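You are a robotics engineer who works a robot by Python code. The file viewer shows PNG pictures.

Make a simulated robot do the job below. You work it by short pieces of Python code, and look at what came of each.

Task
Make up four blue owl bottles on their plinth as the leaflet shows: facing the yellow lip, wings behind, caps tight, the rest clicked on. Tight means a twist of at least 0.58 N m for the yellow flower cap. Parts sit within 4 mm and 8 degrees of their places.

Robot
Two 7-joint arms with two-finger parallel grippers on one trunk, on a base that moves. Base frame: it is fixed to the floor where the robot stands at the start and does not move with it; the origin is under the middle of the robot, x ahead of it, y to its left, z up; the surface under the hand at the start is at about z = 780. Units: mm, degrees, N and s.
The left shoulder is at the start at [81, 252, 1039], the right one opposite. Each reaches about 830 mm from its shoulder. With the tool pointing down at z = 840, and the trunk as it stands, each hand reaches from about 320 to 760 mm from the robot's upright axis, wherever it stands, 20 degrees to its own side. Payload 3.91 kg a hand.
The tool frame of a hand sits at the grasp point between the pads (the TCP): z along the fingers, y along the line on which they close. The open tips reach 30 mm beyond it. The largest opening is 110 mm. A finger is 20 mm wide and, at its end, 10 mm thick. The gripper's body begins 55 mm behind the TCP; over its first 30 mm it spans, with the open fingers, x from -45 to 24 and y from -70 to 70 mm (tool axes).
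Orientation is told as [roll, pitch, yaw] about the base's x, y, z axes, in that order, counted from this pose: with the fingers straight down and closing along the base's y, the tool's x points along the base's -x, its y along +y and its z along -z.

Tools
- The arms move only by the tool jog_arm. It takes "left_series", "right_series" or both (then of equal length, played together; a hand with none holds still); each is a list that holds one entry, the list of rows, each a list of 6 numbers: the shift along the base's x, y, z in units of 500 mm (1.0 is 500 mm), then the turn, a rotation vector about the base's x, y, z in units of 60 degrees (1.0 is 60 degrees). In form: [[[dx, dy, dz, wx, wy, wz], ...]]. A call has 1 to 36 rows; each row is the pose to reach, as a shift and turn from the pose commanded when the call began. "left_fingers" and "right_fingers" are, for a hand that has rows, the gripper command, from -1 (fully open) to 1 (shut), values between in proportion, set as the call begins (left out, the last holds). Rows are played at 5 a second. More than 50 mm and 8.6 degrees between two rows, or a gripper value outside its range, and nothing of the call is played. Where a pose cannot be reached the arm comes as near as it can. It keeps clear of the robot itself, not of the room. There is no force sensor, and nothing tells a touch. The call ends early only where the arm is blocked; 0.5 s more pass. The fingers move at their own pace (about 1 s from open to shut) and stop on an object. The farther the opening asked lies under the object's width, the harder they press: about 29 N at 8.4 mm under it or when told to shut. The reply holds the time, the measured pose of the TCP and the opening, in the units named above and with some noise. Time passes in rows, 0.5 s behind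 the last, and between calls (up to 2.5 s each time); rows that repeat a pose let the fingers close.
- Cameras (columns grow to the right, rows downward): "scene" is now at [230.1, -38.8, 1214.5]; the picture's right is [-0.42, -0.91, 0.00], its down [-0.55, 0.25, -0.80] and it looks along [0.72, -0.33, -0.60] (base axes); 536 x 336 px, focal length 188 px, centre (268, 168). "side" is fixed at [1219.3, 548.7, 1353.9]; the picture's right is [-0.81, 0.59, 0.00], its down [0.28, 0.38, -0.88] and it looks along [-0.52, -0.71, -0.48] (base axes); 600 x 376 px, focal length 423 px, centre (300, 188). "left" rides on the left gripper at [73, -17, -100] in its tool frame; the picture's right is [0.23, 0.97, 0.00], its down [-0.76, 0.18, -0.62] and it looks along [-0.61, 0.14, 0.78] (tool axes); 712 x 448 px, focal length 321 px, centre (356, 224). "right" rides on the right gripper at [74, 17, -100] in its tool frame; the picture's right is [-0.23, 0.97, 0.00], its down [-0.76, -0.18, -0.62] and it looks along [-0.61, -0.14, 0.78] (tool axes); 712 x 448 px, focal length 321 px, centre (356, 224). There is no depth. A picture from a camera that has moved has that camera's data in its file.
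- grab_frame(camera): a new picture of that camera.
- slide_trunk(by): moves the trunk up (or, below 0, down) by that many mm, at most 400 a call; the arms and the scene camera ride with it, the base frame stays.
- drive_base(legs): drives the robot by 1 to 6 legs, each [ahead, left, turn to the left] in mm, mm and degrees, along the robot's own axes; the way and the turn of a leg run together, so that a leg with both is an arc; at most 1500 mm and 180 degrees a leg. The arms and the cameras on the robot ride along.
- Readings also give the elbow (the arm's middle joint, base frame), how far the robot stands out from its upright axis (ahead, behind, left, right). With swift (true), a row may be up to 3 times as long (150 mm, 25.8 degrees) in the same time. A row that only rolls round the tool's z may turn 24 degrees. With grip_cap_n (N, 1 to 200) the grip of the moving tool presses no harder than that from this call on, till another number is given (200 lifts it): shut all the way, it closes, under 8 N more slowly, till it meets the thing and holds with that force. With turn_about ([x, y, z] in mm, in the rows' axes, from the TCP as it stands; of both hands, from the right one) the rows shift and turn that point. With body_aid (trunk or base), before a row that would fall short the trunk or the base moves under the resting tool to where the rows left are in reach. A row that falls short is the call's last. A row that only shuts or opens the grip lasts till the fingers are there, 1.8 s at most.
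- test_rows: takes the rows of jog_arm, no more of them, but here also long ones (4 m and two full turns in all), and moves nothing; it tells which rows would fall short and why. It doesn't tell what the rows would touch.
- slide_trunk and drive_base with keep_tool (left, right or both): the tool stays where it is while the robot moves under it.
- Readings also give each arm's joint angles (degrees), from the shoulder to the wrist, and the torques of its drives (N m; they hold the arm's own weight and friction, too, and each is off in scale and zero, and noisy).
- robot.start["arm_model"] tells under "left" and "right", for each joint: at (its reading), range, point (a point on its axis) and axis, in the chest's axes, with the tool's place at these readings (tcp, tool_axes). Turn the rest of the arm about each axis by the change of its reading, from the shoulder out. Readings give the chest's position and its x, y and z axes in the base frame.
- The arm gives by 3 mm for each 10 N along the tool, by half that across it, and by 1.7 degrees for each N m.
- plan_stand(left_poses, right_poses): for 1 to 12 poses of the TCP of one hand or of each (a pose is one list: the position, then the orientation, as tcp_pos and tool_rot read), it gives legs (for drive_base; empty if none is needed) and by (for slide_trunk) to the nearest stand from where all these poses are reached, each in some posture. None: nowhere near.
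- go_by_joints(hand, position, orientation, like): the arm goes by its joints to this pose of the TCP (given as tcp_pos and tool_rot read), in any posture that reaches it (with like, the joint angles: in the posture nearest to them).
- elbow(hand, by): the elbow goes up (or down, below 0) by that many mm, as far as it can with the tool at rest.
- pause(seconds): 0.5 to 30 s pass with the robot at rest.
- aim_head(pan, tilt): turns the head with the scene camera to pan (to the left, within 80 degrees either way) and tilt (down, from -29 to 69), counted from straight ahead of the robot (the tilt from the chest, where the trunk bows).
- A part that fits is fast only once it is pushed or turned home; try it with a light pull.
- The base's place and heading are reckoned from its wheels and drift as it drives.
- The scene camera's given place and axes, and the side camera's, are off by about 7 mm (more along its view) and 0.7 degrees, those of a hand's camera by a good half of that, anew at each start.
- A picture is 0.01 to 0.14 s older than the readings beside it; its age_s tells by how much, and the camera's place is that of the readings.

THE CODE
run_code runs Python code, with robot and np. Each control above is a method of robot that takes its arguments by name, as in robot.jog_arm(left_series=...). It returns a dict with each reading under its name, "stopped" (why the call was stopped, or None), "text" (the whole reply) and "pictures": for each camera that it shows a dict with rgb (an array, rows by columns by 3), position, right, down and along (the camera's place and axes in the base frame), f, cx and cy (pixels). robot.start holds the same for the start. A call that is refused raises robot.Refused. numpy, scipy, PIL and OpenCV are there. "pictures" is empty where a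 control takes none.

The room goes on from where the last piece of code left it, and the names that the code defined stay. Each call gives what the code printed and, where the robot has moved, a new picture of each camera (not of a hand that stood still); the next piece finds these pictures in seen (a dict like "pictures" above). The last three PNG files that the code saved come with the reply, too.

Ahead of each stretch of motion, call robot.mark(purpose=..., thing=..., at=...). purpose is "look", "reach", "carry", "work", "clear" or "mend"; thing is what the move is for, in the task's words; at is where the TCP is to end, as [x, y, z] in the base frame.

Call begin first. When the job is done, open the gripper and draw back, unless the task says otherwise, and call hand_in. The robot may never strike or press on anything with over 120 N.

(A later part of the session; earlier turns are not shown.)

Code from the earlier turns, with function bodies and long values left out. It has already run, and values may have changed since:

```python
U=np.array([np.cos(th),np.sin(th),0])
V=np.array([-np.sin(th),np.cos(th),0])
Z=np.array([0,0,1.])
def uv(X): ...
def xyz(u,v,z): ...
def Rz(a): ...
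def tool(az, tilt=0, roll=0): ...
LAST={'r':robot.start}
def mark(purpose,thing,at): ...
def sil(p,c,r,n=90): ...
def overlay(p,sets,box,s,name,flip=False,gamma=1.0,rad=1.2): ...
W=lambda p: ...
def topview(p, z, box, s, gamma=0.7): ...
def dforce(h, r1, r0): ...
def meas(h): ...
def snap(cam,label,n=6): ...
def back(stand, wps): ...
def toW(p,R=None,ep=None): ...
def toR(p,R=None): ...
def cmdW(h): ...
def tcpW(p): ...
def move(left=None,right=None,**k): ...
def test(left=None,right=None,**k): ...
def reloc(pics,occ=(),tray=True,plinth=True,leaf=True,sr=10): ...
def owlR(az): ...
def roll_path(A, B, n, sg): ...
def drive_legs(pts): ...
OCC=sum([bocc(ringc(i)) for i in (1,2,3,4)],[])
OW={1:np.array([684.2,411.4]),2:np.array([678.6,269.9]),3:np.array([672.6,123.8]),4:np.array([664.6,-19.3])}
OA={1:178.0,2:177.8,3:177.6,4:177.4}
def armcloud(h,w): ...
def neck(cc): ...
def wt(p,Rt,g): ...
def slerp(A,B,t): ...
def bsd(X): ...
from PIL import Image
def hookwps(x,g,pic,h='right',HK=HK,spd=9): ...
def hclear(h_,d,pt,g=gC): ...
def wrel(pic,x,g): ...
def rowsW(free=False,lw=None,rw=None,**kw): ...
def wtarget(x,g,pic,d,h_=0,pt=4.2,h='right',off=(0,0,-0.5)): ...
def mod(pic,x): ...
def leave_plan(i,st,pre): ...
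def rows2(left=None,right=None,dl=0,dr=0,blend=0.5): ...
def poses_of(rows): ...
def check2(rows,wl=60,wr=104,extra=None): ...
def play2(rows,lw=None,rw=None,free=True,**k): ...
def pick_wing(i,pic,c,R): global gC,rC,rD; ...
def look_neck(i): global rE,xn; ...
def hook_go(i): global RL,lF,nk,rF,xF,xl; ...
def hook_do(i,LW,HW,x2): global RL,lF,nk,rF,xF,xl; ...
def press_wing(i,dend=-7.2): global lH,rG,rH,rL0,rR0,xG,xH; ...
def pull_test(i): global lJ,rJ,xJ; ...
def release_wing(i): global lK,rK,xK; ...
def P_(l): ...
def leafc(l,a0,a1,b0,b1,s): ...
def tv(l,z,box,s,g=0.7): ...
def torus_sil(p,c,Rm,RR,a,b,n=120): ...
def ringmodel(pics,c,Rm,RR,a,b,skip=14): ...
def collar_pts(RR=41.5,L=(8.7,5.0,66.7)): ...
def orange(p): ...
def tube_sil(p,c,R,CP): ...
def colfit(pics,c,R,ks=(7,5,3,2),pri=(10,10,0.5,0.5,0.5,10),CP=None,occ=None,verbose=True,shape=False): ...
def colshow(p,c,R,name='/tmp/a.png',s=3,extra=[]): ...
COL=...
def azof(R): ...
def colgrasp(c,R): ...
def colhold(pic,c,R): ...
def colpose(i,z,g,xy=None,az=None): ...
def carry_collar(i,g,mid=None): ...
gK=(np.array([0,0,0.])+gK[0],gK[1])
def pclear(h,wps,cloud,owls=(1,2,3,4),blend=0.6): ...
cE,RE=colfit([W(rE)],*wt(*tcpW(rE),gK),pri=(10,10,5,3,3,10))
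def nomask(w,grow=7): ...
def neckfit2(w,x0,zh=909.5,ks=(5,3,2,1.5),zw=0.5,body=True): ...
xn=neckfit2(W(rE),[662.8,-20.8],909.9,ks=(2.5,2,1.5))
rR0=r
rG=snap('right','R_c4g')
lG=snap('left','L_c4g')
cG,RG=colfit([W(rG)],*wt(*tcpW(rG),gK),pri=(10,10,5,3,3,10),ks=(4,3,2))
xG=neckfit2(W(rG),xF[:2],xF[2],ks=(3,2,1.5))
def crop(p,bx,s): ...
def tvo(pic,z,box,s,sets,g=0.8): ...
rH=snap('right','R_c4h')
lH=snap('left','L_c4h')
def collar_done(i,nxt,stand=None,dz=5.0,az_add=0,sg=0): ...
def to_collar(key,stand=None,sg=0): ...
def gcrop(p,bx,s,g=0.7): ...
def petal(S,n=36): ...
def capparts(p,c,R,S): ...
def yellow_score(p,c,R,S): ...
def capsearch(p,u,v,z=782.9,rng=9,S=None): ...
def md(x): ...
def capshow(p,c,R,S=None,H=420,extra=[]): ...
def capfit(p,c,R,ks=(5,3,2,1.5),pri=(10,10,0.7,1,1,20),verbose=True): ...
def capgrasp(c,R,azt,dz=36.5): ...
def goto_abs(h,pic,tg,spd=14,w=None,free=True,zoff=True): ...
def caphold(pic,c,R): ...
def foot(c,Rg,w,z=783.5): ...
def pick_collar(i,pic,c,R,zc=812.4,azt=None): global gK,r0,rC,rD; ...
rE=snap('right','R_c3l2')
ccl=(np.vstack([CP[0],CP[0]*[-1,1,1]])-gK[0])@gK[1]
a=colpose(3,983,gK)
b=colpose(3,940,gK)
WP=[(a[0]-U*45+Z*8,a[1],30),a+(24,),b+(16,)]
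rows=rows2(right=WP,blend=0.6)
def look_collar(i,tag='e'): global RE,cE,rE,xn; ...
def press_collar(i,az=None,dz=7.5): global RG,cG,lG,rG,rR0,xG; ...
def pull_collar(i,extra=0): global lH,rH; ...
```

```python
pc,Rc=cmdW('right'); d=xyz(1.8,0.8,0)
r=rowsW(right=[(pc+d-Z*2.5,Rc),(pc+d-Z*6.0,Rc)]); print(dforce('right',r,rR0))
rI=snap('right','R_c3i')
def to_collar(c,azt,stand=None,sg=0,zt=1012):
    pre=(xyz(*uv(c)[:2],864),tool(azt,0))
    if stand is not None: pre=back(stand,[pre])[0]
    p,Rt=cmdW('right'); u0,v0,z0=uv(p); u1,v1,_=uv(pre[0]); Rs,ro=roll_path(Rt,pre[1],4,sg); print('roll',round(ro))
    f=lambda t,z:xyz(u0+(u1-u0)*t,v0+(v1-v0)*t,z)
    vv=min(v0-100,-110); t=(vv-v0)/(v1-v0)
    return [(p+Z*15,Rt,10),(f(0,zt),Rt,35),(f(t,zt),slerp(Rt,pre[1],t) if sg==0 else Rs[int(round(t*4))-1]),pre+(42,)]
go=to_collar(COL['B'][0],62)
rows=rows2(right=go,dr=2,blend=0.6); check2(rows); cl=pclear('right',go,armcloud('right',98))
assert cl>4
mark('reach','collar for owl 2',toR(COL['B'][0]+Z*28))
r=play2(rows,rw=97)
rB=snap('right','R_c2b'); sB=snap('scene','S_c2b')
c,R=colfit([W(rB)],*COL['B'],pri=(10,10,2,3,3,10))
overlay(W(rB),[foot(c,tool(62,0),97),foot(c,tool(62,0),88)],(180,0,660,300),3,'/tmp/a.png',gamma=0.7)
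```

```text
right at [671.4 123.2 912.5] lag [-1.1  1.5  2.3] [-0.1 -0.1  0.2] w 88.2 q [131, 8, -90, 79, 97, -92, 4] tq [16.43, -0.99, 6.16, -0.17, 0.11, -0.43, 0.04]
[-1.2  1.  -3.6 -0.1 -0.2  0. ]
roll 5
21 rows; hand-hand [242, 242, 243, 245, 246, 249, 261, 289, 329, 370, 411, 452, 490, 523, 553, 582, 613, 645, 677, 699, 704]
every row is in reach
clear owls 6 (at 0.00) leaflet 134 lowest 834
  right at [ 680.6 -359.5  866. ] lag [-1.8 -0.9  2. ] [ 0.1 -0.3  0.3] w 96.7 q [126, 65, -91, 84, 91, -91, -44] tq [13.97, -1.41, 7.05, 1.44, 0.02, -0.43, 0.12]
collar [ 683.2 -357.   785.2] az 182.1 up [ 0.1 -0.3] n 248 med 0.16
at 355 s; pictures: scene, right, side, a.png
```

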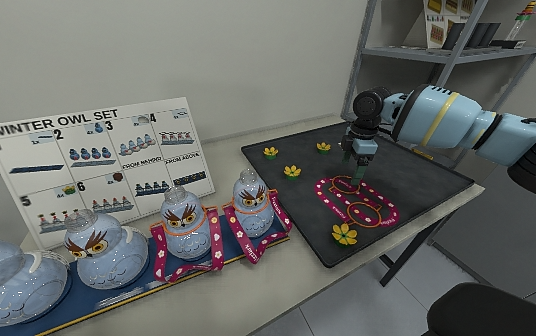

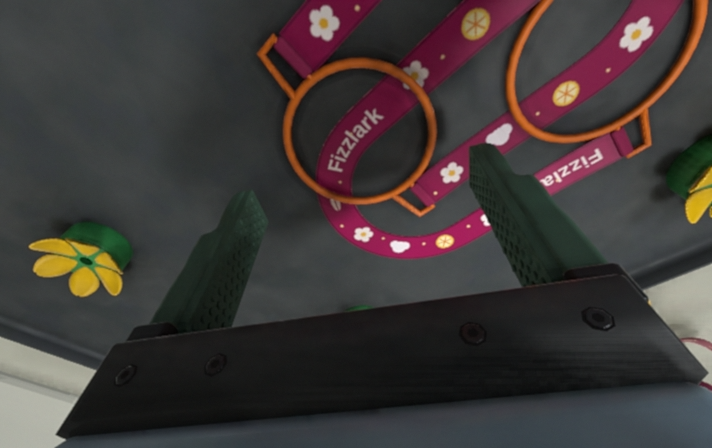

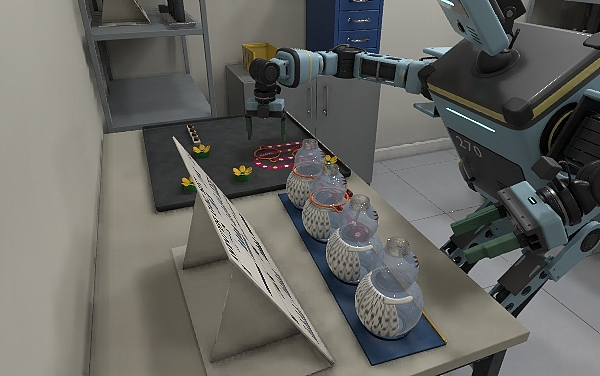

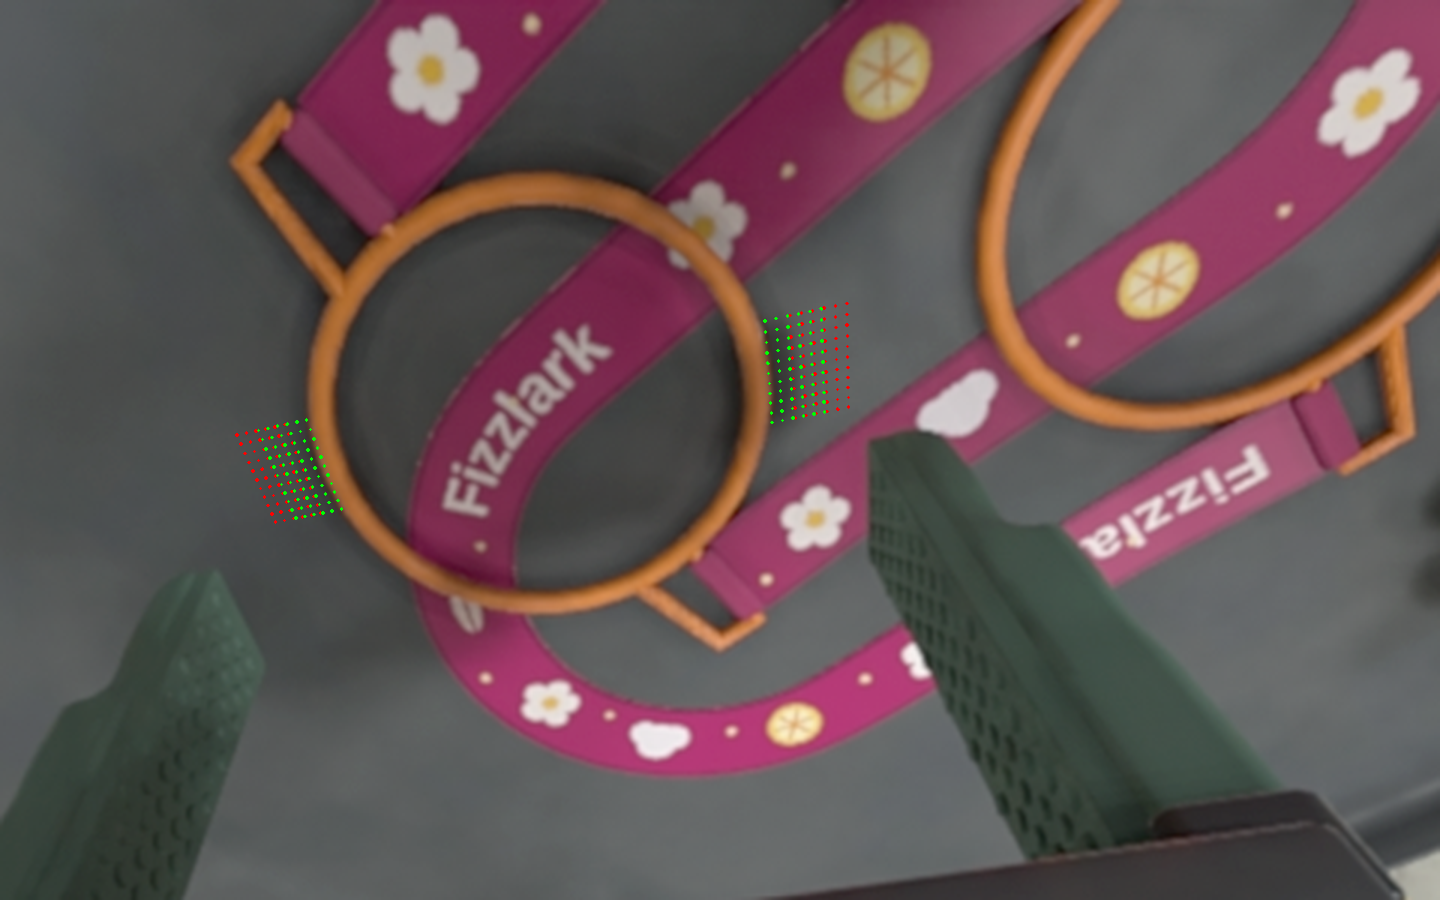

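```python
pick_collar(2,rB,c,R,azt=62)
mark('carry','collar for owl 2',toR(colpose(2,882,gK)[0]))
p,Rt=cmdW('right'); r=move(right=[(p+Z*14,Rt,8),(p+Z*20+xyz(70,-45,0),Rt,14)],blend=0.4)
sE=snap('scene','S_c2e',8); rE=snap('right','R_c2l')
Image.fromarray(np.hstack([topview(W(p),785,(480,860,-560,-170),1.9) for p in(sB,sE)])).save('/tmp/a.png')
```

```text
right at [ 681.5 -358.9  815.4] lag [-1.  -0.7  3. ] [-0.1 -0.1 -0.2] w 96.4 q [121, 64, -93, 82, 90, -85, -43] tq [11.98, -1.53, 6.02, 1.19, -0.06, 0.47, 0.06]
[ 2.2 -0.8 -6.1  0.3 -0.4  0.1]
collar [ 683.5 -356.3  786. ] az 182.3 up [-0.2 -0.6] n 244 med 0.18 
ring in tool [-1.2  0.  29.4] axis [ 0.7 -0.1] yaw 59.4
  right at [ 682.8 -359.   815.3] lag [ 0.4 -0.8  2.9] [-0.1 -0.1 -0.1] w 88.0 q [121, 64, -93, 82, 90, -85, -44] tq [12.0, -1.08, 5.79, 0.92, -0.04, 0.35, 0.04]
collar [ 685.  -356.9  785.8] az 182.5 up [-0.2 -0.8] n 221 med 0.22 
ring in tool [-0.9 -0.3 29.5] axis [ 0.9 -0.2] yaw 59.3
  right at [ 751.2 -403.1  831.3] lag [-0.9  0.5 -1.1] [-0.1 -0.  -0.1] w 88.0 q [121, 51, -90, 52, 90, -88, -60] tq [17.23, 0.0, 5.87, 1.17, -0.01, -0.28, 0.16]
at 360 s; pictures: scene, right, side, a.png
```

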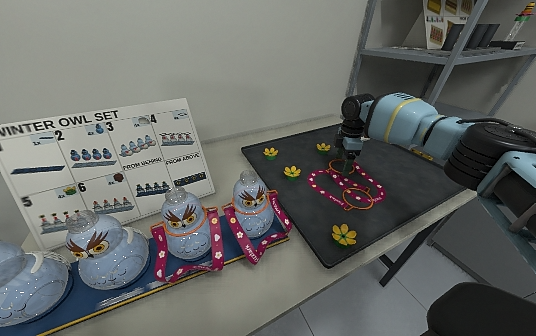

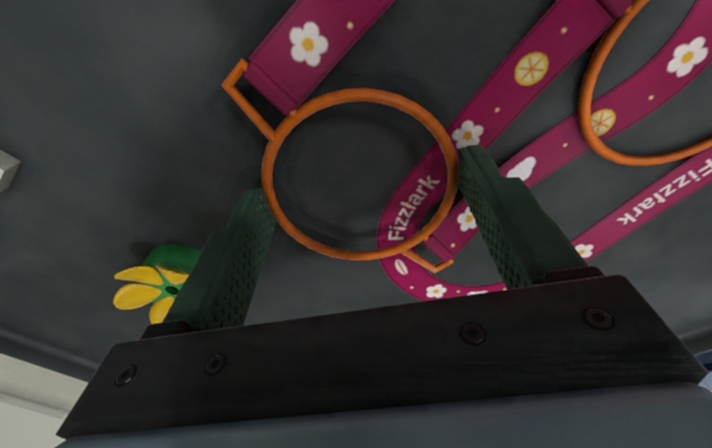

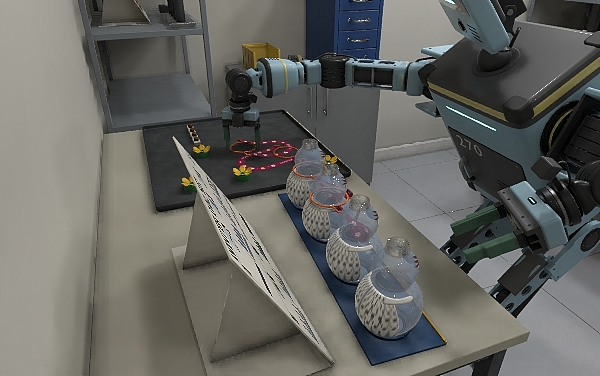

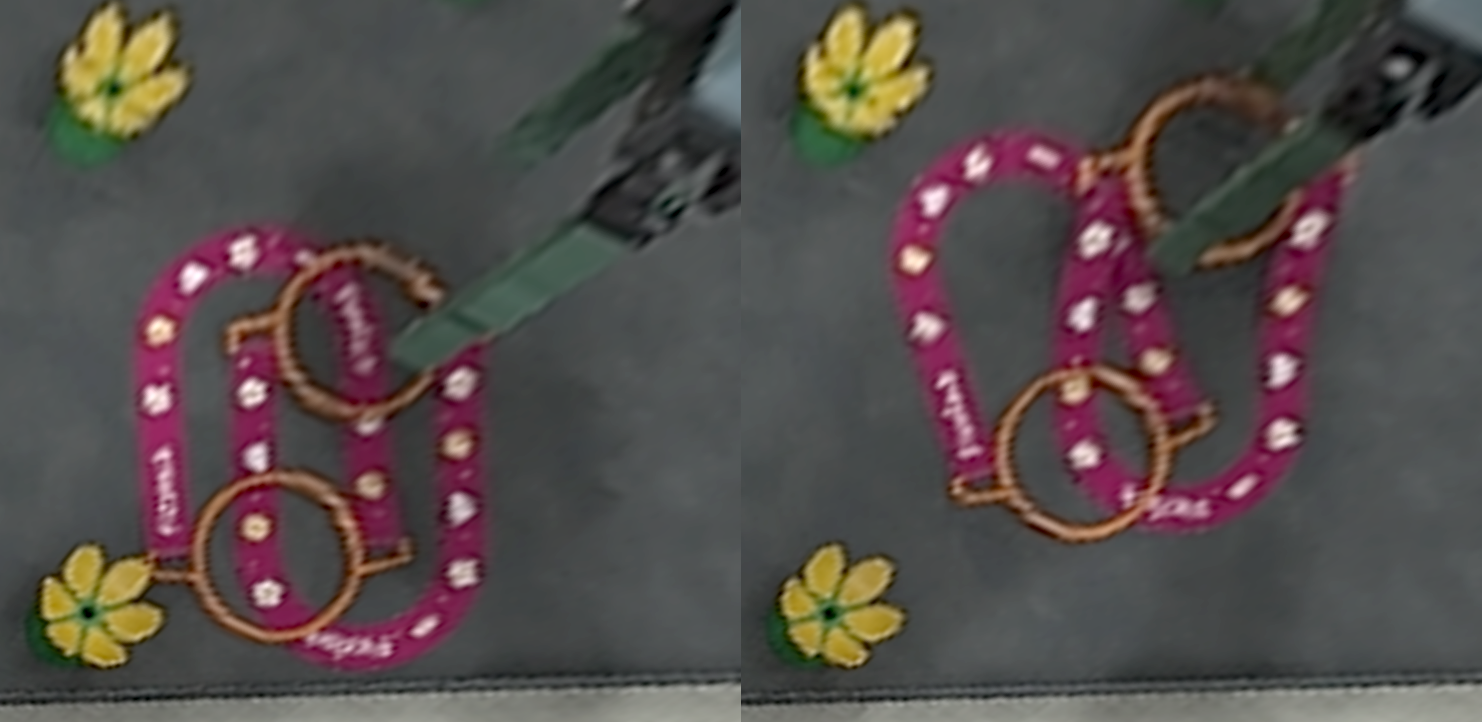

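```python
p,Rt=cmdW('right'); WP=[(p+xyz(-12,-72,-4),Rz(-8)@Rt,16)]
test(right=WP)
mark('mend','collar with its strap under another collar',toR(WP[-1][0]-Z*13))
r=move(right=WP)
sE=snap('scene','S_c2f',8); rE=snap('right','R_c2m')
Image.fromarray(topview(W(sE),785,(480,860,-600,-170),2.6)).save('/tmp/a.png')
```

```text
7 rows: every row is in reach
  right at [ 740.1 -474.3  828.2] lag [0.7 1.1 0.1] [0.1 0.2 0.1] w 88.0 q [120, 50, -88, 36, 89, -88, -67] tq [17.65, 0.05, 4.6, 1.31, -0.04, -0.3, 0.08]
at 361 s; pictures: scene, right, side, a.png
```

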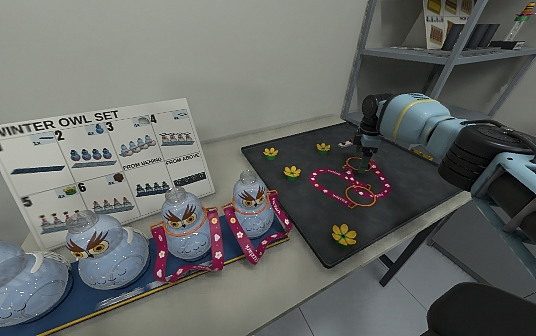

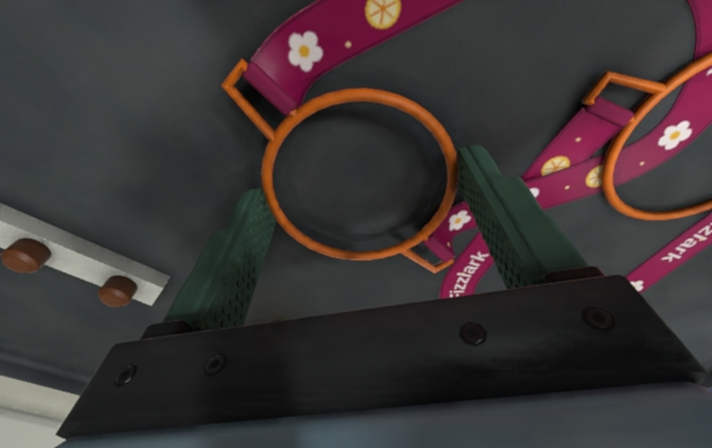

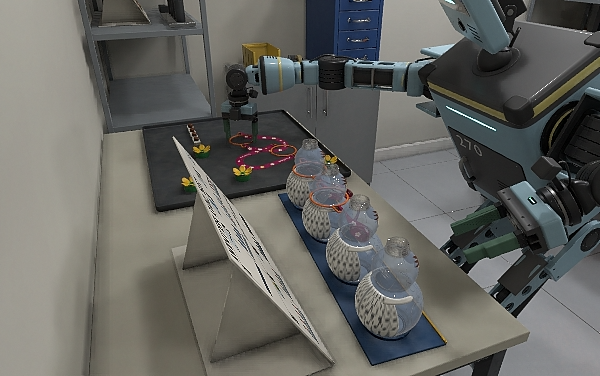

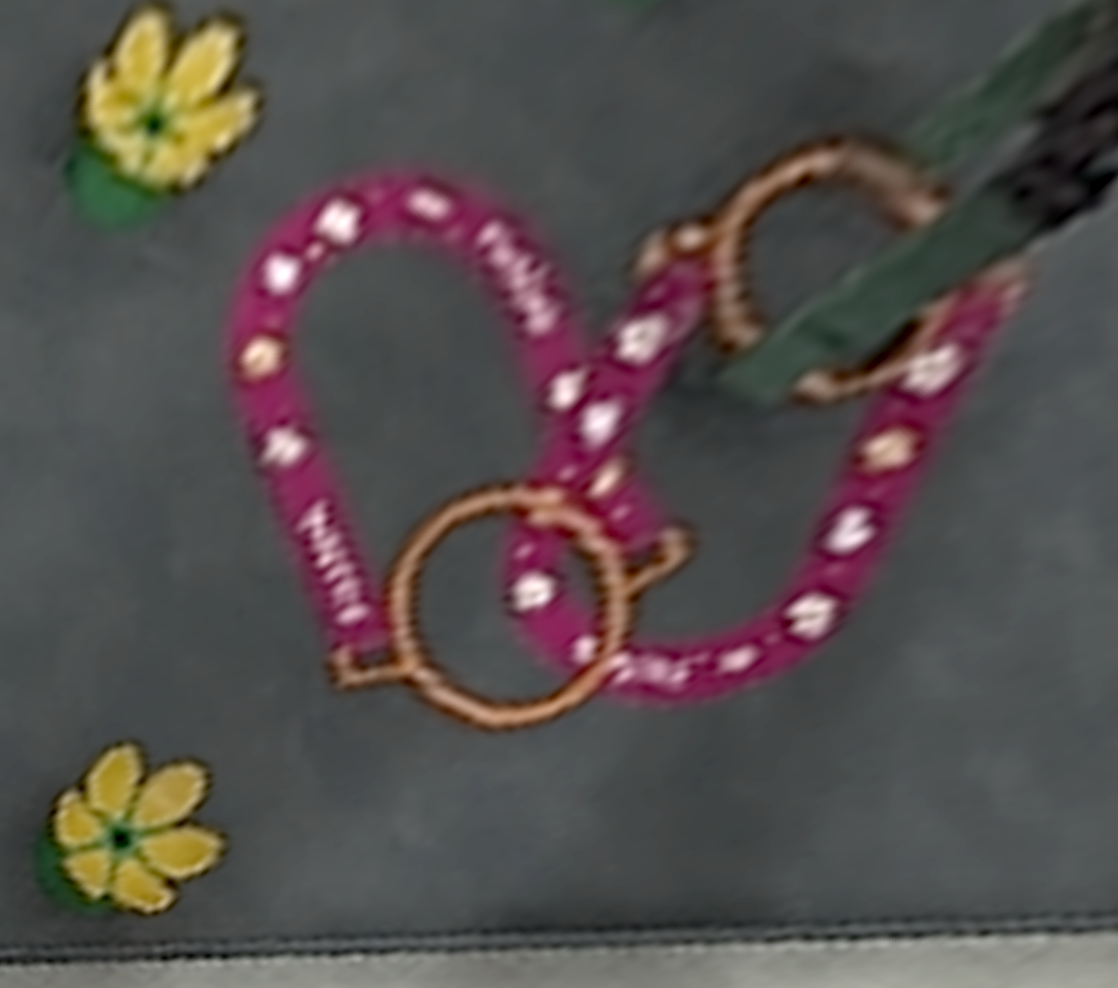

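```python
Image.fromarray(gcrop(rE,(410,50,712,310),4.2,0.7)).save('/tmp/a.png')
cA,RA=colfit([W(sE)],xyz(628,-366,785.5),owlR(19),ks=(3,2,1.5)); colfit([W(rE)],cA,RA,ks=(5,3,2))
```

```text
collar [ 627.2 -366.9  785.5] az 19.4 up [-0.  0.] n 247 med 0.74 
collar [ 626.  -363.1  785.5] az 19.9 up [-0.   0.1] n 123 med 0.18
at 361 s; pictures: a.png
```

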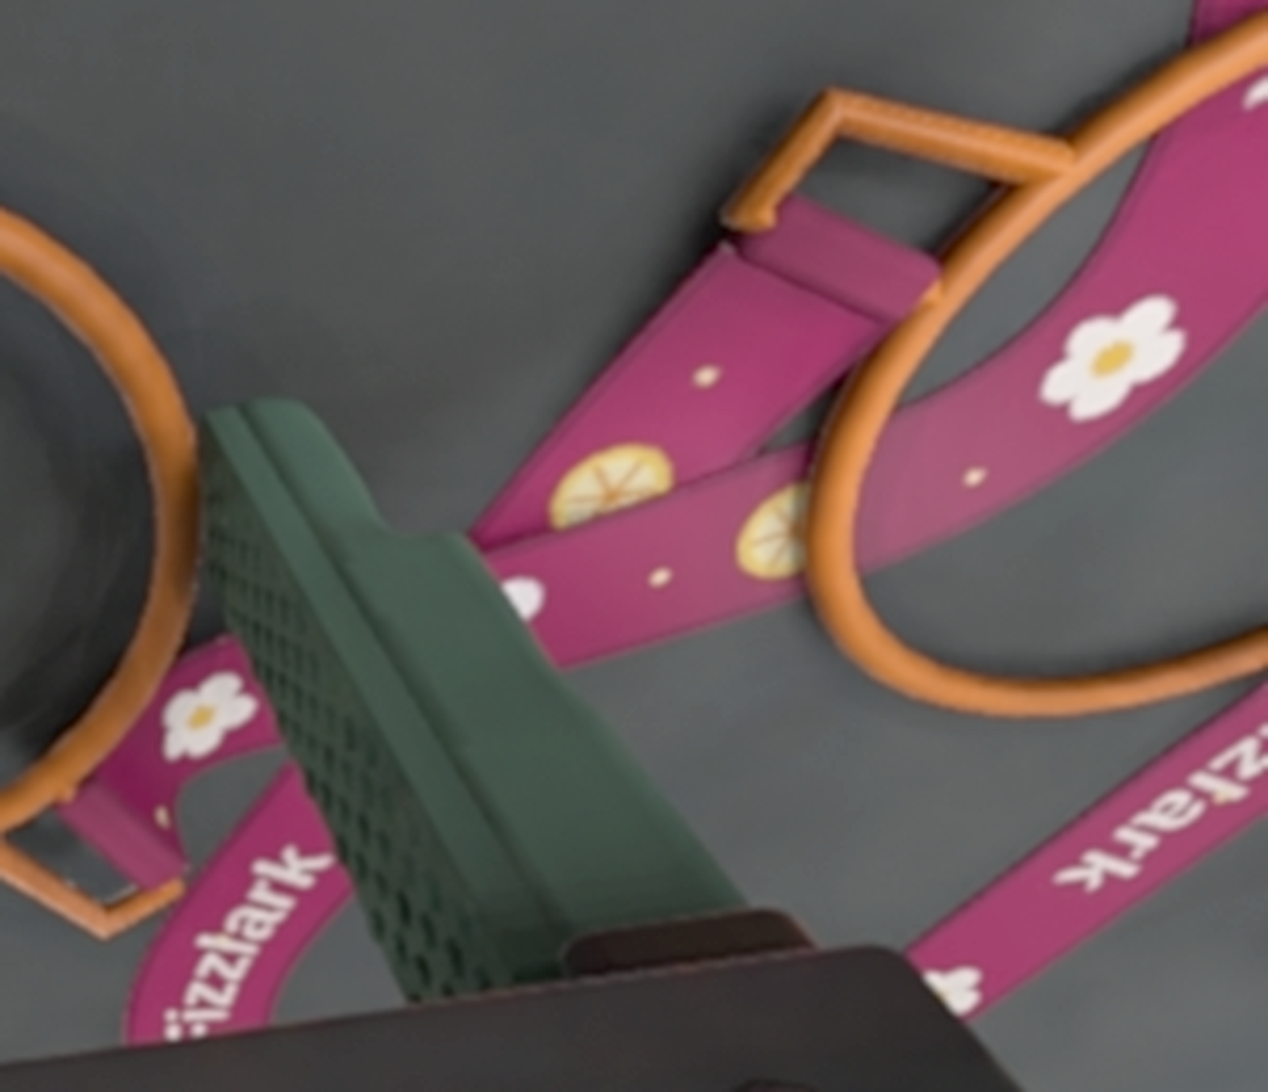

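```python
p,Rt=cmdW('right'); r=move(right=[(xyz(*uv(p)[:2],815.0),Rt,7)],free=False)
rM=snap('right','R_c2n'); COL['B']=colfit([W(rM)],*wt(*tcpW(rM),gK),pri=(10,10,5,3,3,10))
COL['A']=(xyz(626.3,-364,785.5),owlR(19.7))
p,Rt=cmdW('right'); Rg=tool(-62,0); pre=xyz(626.3,-364,864)
mark('reach','collar for owl 2',toR(pre-Z*50))
go=[(p+Z*14,Rt,10),(p+Z*48+xyz(-15,15,0),Rz(-12)@Rt,30),(pre+Z*4+xyz(40,-40,0),Rz(-75)@Rt,35,8.4),(pre,Rg,30,8.4)]
rows=rows2(right=go,dr=2); check2(rows)
r=play2(rows,rw=97)
rB=snap('right','R_cAb'); sB=snap('scene','S_cAb')
c,R=colfit([W(rB)],*COL['A'],pri=(10,10,2,3,3,10))
overlay(W(rB),[foot(c,tool(-62,0),97),foot(c,tool(-62,0),88)],(180,0,660,320),3,'/tmp/a.png',gamma=0.7)
```

```text
right at [ 740.3 -475.3  814.7] lag [ 0.6 -0.3 -0.3] [0.  0.1 0. ] w 88.0 q [119, 49, -88, 35, 89, -87, -68] tq [16.69, 0.55, 4.08, 1.58, 0.01, -0.3, 0.12]
collar [ 742.9 -472.8  785.5] az 174.4 up [-0.  -0.5] n 222 med 0.18 
20 rows; hand-hand [825, 825, 825, 825, 820, 812, 805, 797, 790, 784, 776, 766, 758, 751, 734, 718, 703, 691, 682, 680]
every row is in reach
  right at [ 623.4 -363.2  862.5] lag [-1.5  2.  -1.5] [ 0.1 -0.  -0.1] w 97.0 q [127, 75, -92, 97, 91, -91, 84] tq [10.84, -2.69, 7.25, 1.12, 0.12, -0.24, 0.08]
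collar [ 624.3 -367.   785.8] az 20.5 up [-0.4  0.9] n 248 med 0.17
at 367 s; pictures: scene, right, side, a.png
```

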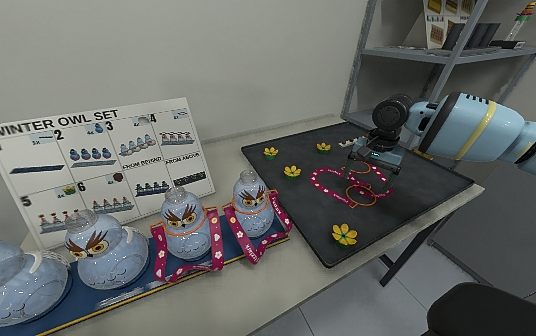

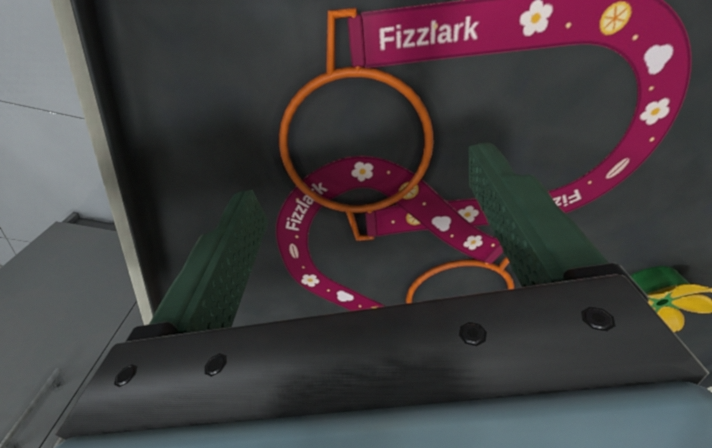

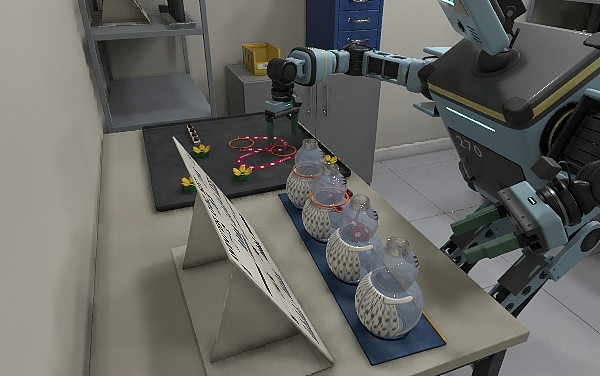

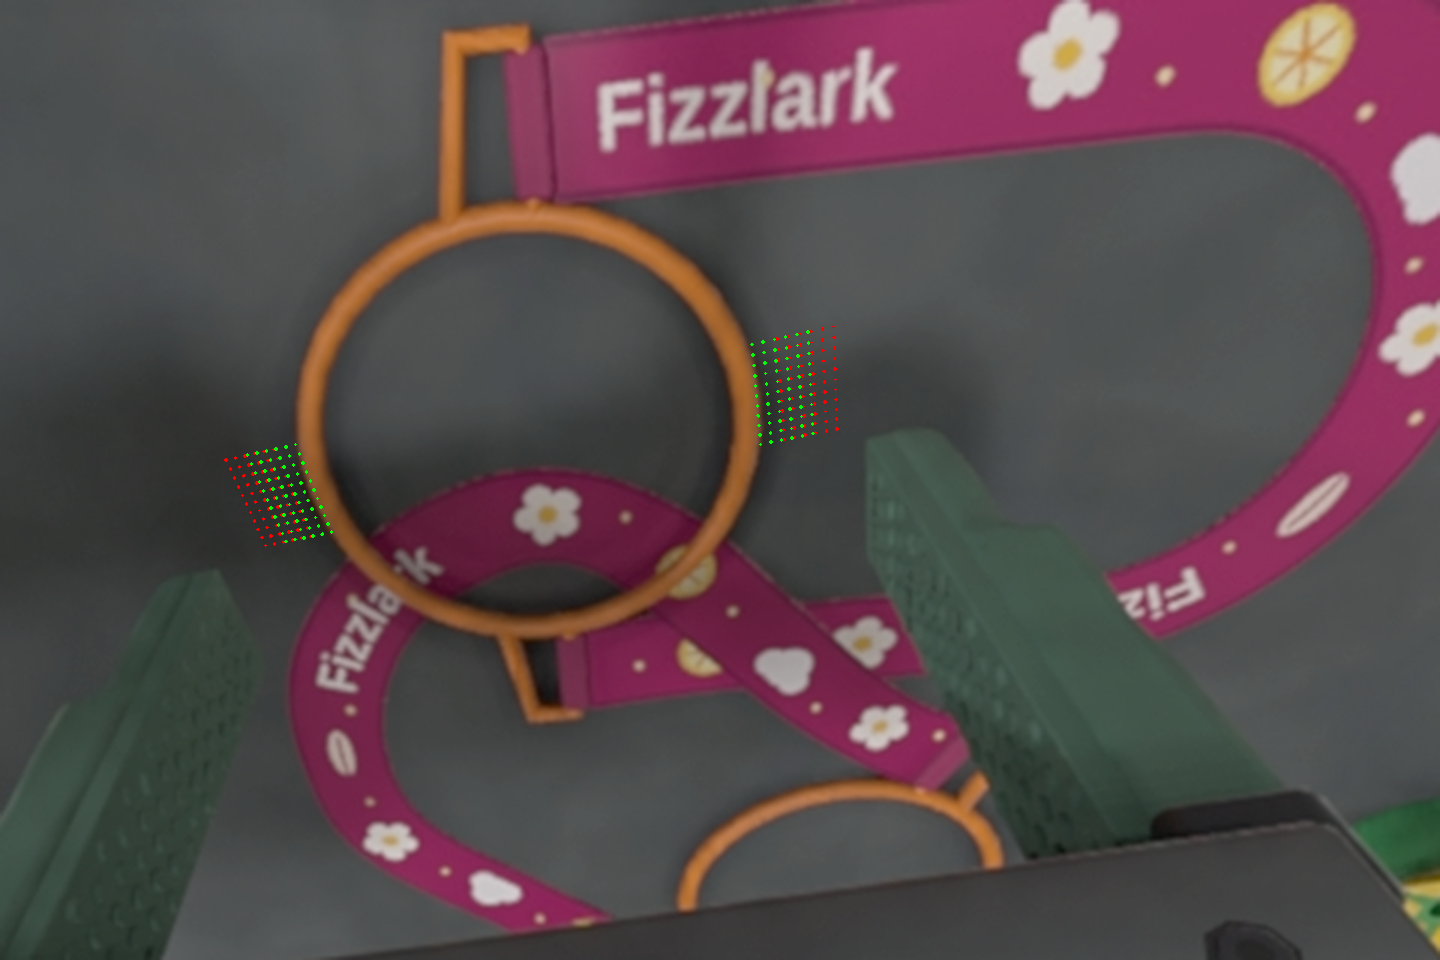

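```python
pick_collar(2,rB,c,R,azt=-62)
mark('carry','collar for owl 2',toR(colpose(2,882,gK)[0]))
p,Rt=cmdW('right'); r=move(right=[(p+Z*14,Rt,8),(p+Z*65+xyz(5,10,0),Rt,16)],blend=0.4)
sE=snap('scene','S_cAe',8); rE=snap('right','R_cAl'); dE=snap('side','D_cAl',8)
Image.fromarray(np.hstack([gcrop(sE,(300,130,410,230),7,0.75),gcrop(dE,(215,110,315,180),10,0.75)[:,:700]])).save('/tmp/a.png')
```

```text
right at [ 624.9 -368.8  815.2] lag [1.5 0.2 2.8] [ 0. -0. -0.] w 96.7 q [121, 74, -93, 96, 89, -85, 83] tq [7.27, 0.18, 5.26, 1.64, 0.2, -0.53, 0.13]
[-8.8 -1.2 -5.4  0.2 -1.3 -0. ]
collar [ 624.2 -366.3  785.7] az 20.6 up [-0.3  0.9] n 235 med 0.18 
ring in tool [ 2.2 -1.4 29.5] axis [1.  0.1] yaw 97.4
  right at [ 624.9 -369.3  815.2] lag [ 1.5 -0.3  2.8] [ 0.  0. -0.] w 87.5 q [121, 74, -93, 96, 89, -85, 83] tq [8.68, -0.22, 5.45, 1.15, 0.06, -0.36, -0.01]
collar [ 624.9 -366.1  785.7] az 20.5 up [-0.2  0.9] n 216 med 0.18 
ring in tool [ 2.5 -0.5 29.5] axis [0.8 0.2] yaw 97.5
  right at [ 628.6 -360.5  878.5] lag [ 0.2 -1.4  1.1] [-0.  0.  0.] w 87.5 q [130, 74, -93, 96, 92, -93, 85] tq [12.07, -2.41, 7.42, 0.51, 0.18, -0.43, 0.0]
at 371 s; pictures: scene, right, side, a.png
```

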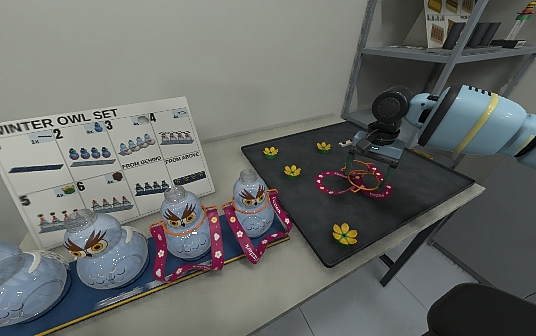

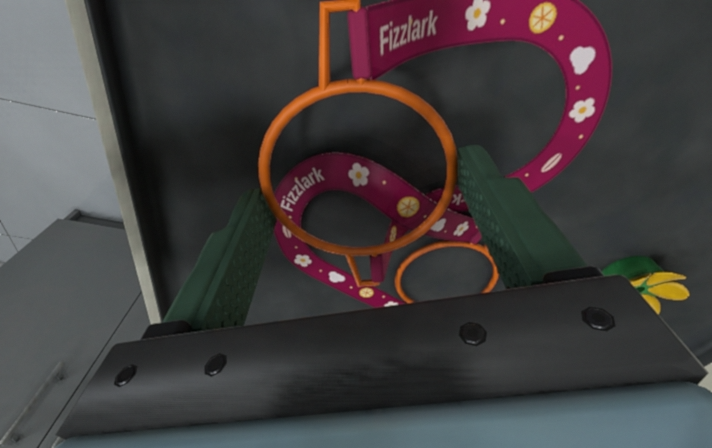

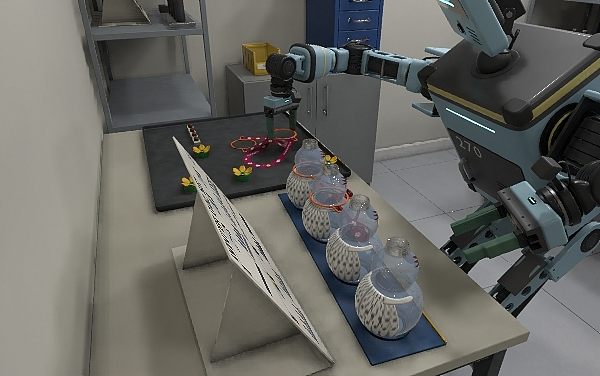

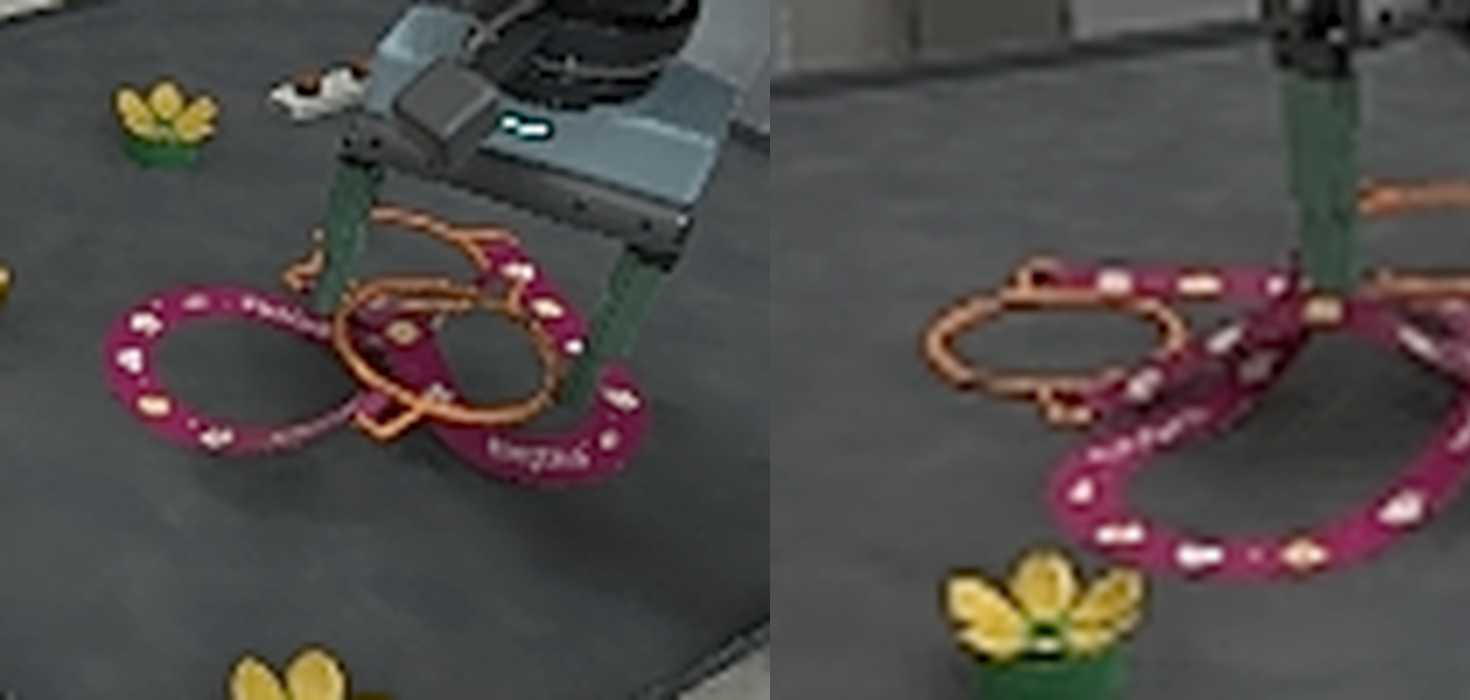

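```python
p,Rt=cmdW('right'); Rn=Rz(-32)@Rt
WP=[(xyz(640,-315,866),Rz(-18)@Rt,14),(xyz(648,-290,838),Rn,12),(xyz(648,-288,815.5),Rn,7)]
test(right=WP)
mark('mend','chained collars, one for each hand',toR(WP[-1][0]))
r=move(right=WP,free=False)
rM=snap('right','R_cAm'); sE=snap('scene','S_cAm',8)
cA,RA=colfit([W(rM)],*wt(*tcpW(rM),gK),pri=(10,10,5,3,3,10)); colhold(rM,cA,RA)
Image.fromarray(topview(W(sE),785,(480,900,-600,-170),2.4)).save('/tmp/a.png')
```

```text
12 rows: every row is in reach
  right at [ 647.6 -289.3  815.6] lag [0.6 0.  0.1] [ 0.1 -0.1  0. ] w 87.5 q [124, 66, -96, 99, 89, -84, 127] tq [11.73, -0.25, 6.73, 1.15, 0.0, -0.4, 0.11]
collar [ 648.3 -285.4  786. ] az 348.8 up [0.1 0.7] n 217 med 0.22 
ring in tool [ 2.5 -0.5 29.5] axis [0.8 0.1] yaw 97.2
at 374 s; pictures: scene, right, side, a.png
```

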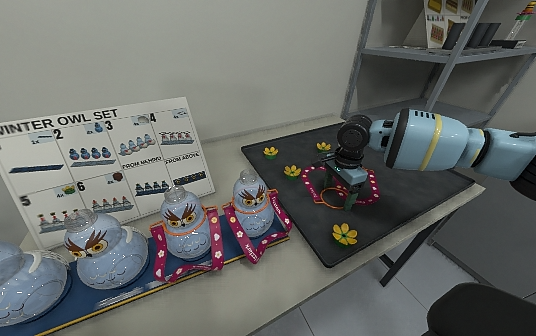

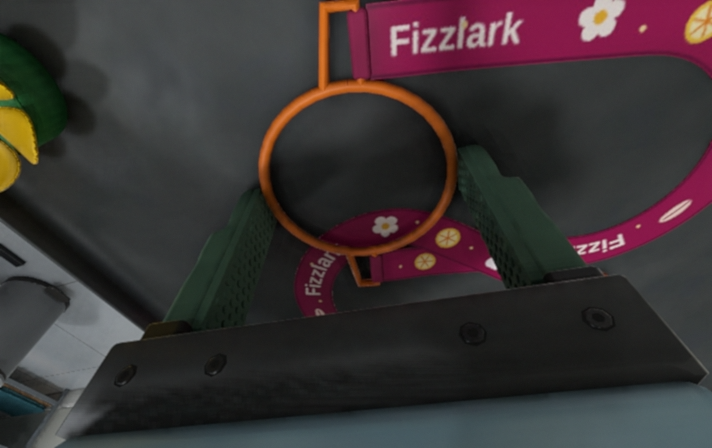

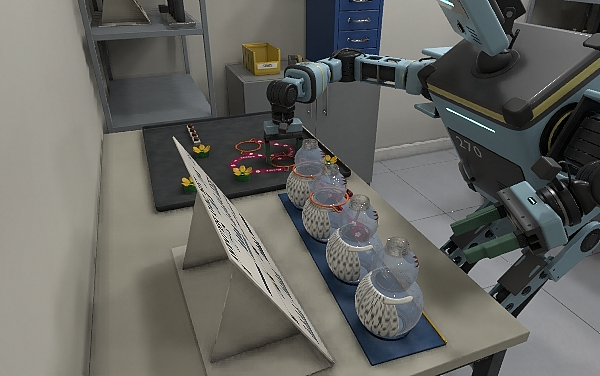

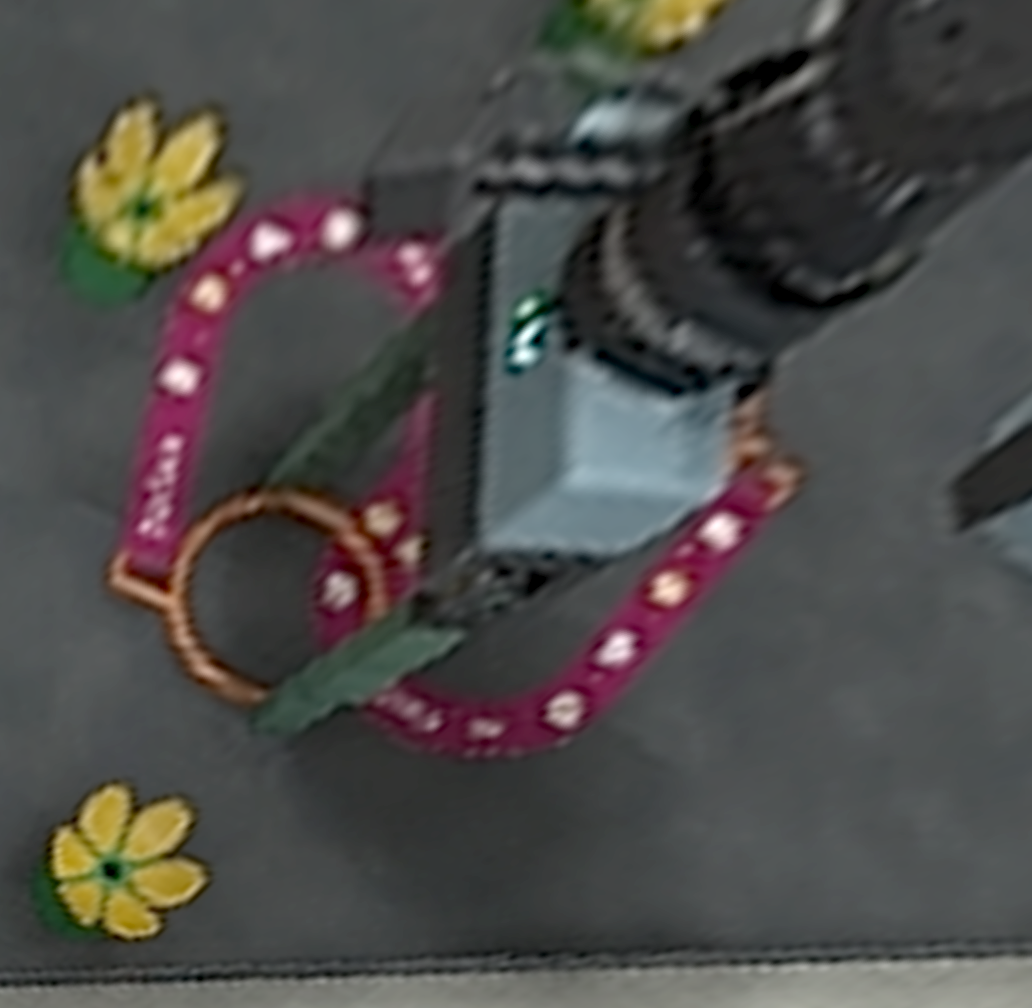

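```python
COL['A']=(cA,RA)
p,Rt=cmdW('right')
mark('reach','collar for owl 2',toR(COL['B'][0]+Z*28))
go=[(p+Z*14,Rt,10),(p+Z*60+U*15,Rz(12)@Rt,30),(xyz(715,-285,900),Rz(70)@Rt,35,8.4)]
r=play2(rows2(right=go,dr=2),rw=97)
r=drive_legs([(135,-205)])
sB=snap('scene','S_ch1'); lB=snap('left','L_ch1'); rB=snap('right','R_ch1')
cams=reloc([sB,lB],occ=OCC,tray=False)
Image.fromarray(topview(W(sB),785,(480,900,-600,-170),2.4)).save('/tmp/a.png')
cA,RA=colfit([W(sB)],*COL['A'],ks=(3,2,1.5)); cB,RB=colfit([W(sB)],COL['B'][0]+V*15,Rz(-10)@COL['B'][1],ks=(6,4,3,2,1.5))
```

```text
right at [ 713.6 -285.5  900.2] lag [-0.4  1.3  0.2] [0.2 0.  0.1] w 97.5 q [130, 55, -90, 81, 93, -95, 50] tq [15.65, -2.44, 7.24, 0.41, -0.02, -0.48, 0.01]
base (array([ 132.4, -205.5]), np.float64(-0.04061079939685702)) stopped None
   S_ch1 pts 16 0.18 edges 24 0.72 shift [-1.  -0.9  0.4] [-0.02, -0.02, -0.05]
   L_ch1 pts 38 0.28 edges 11 0.67 shift [ 0.9  0.9 -0.6] [-0.01, 0.0, 0.11]
epoch 12 [-3.51, -2.43, 0.18] base (array([ 129.6, -208.4]), np.float64(-0.2214194282617615))
collar [ 646.4 -281.2  786. ] az 346.6 up [0.1 0.7] n 248 med 0.6 
collar [ 724.7 -438.3  785.5] az 153.0 up [-0.2 -0.5] n 246 med 0.74
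at 381 s; pictures: scene, right, left, side, a.png
```

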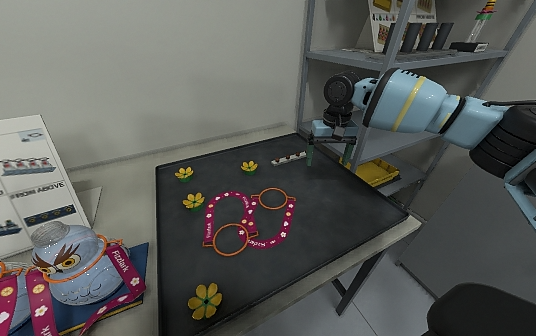

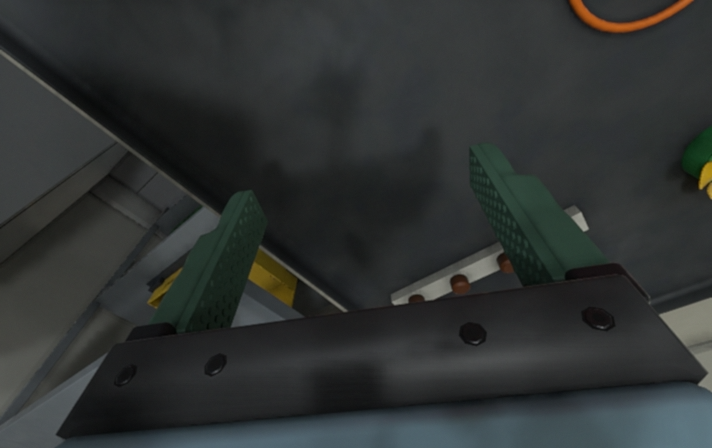

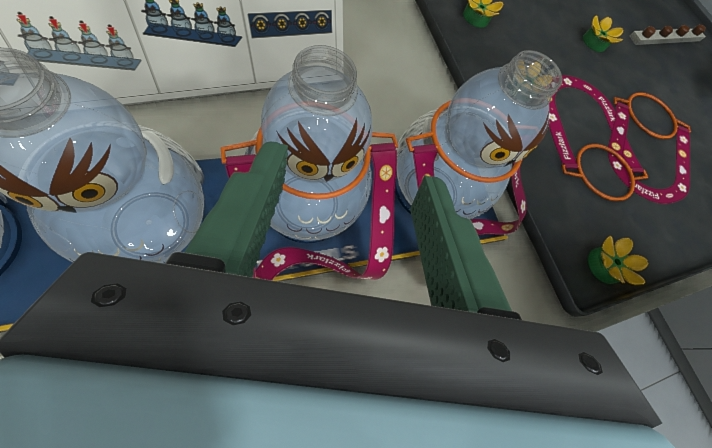

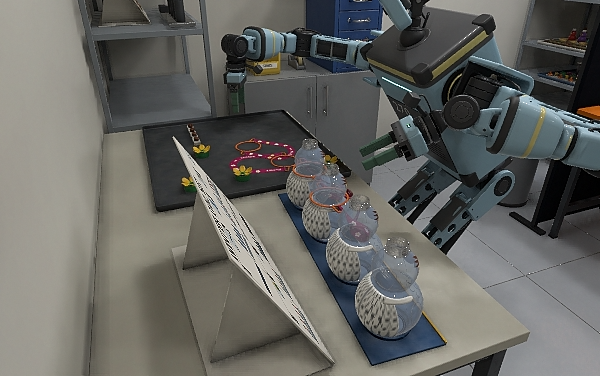

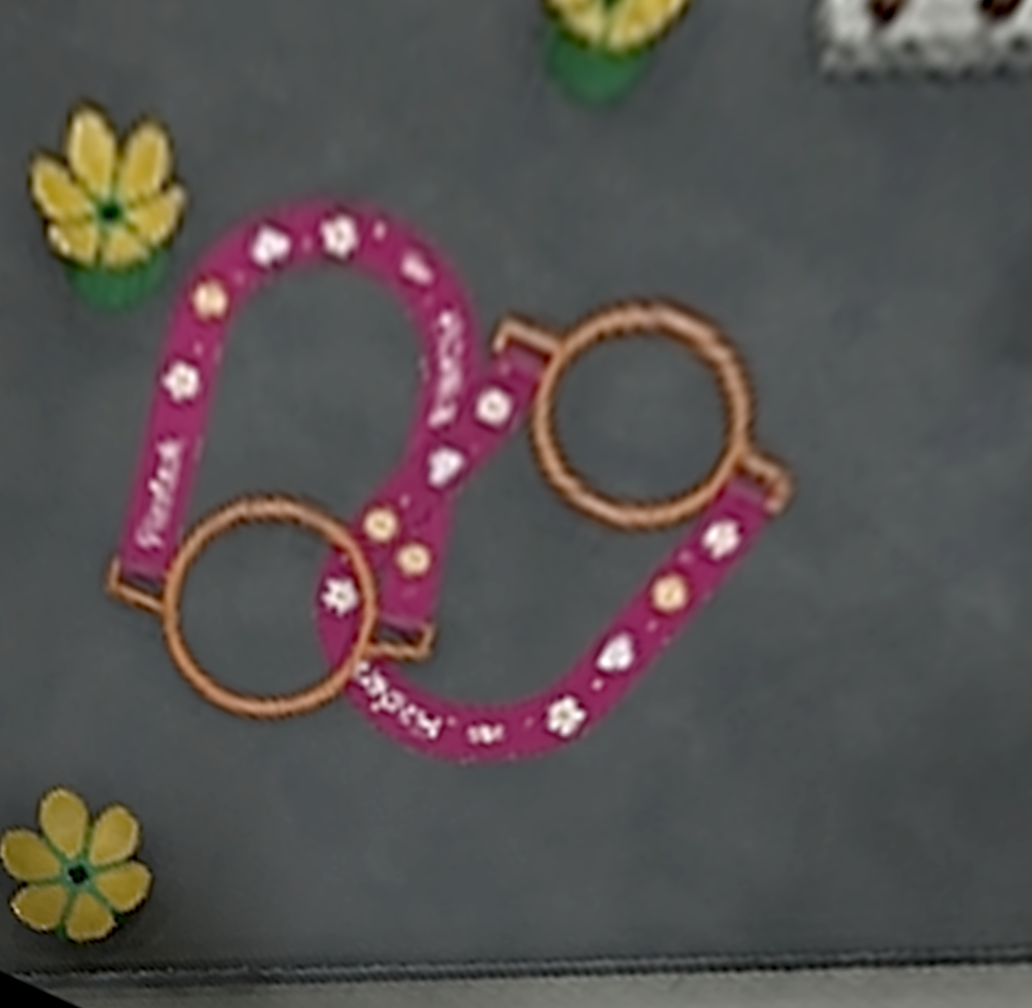

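```python
COL['A']=(cA,RA); COL['B']=(cB,RB)
azL,azR=109,95
pl,Rl=cmdW('left'); pr,Rr=cmdW('right'); RgL=tool(azL,0); RgR=tool(azR,0)
Ls,ro=roll_path(Rl,RgL,4,0); print(ro)
preL=xyz(*uv(cA)[:2],864); preR=xyz(*uv(cB)[:2],864)
gl=[(xyz(580,40,1025),Ls[1]),(xyz(620,-160,1005),Ls[2]),(preL+Z*30+V*12,RgL),(preL,RgL,25)]
go=[(preR+Z*25-V*30,RgR,30,8.4),(preR,RgR,25)]
rows=rows2(gl,go,blend=0.6); check2(rows,97,97); pclear('left',gl,armcloud('left',97))
check2(rows2(gl+[(preL-Z*52,RgL)],go+[(preR-Z*52,RgR)],blend=0.6),97,97)
```

```text
48.86698840380391
19 rows; hand-hand [615, 604, 579, 554, 532, 511, 477, 423, 362, 303, 246, 195, 152, 112, 76, 57, 42, 29, 26]
every row is in reach
clear owls 34 (at 0.52) leaflet 269 lowest 834
20 rows; hand-hand [615, 604, 578, 553, 531, 509, 473, 416, 355, 295, 238, 188, 144, 105, 71, 56, 40, 31, 29, 26]
every row is in reach
at 381 s; pictures: scene, side
```

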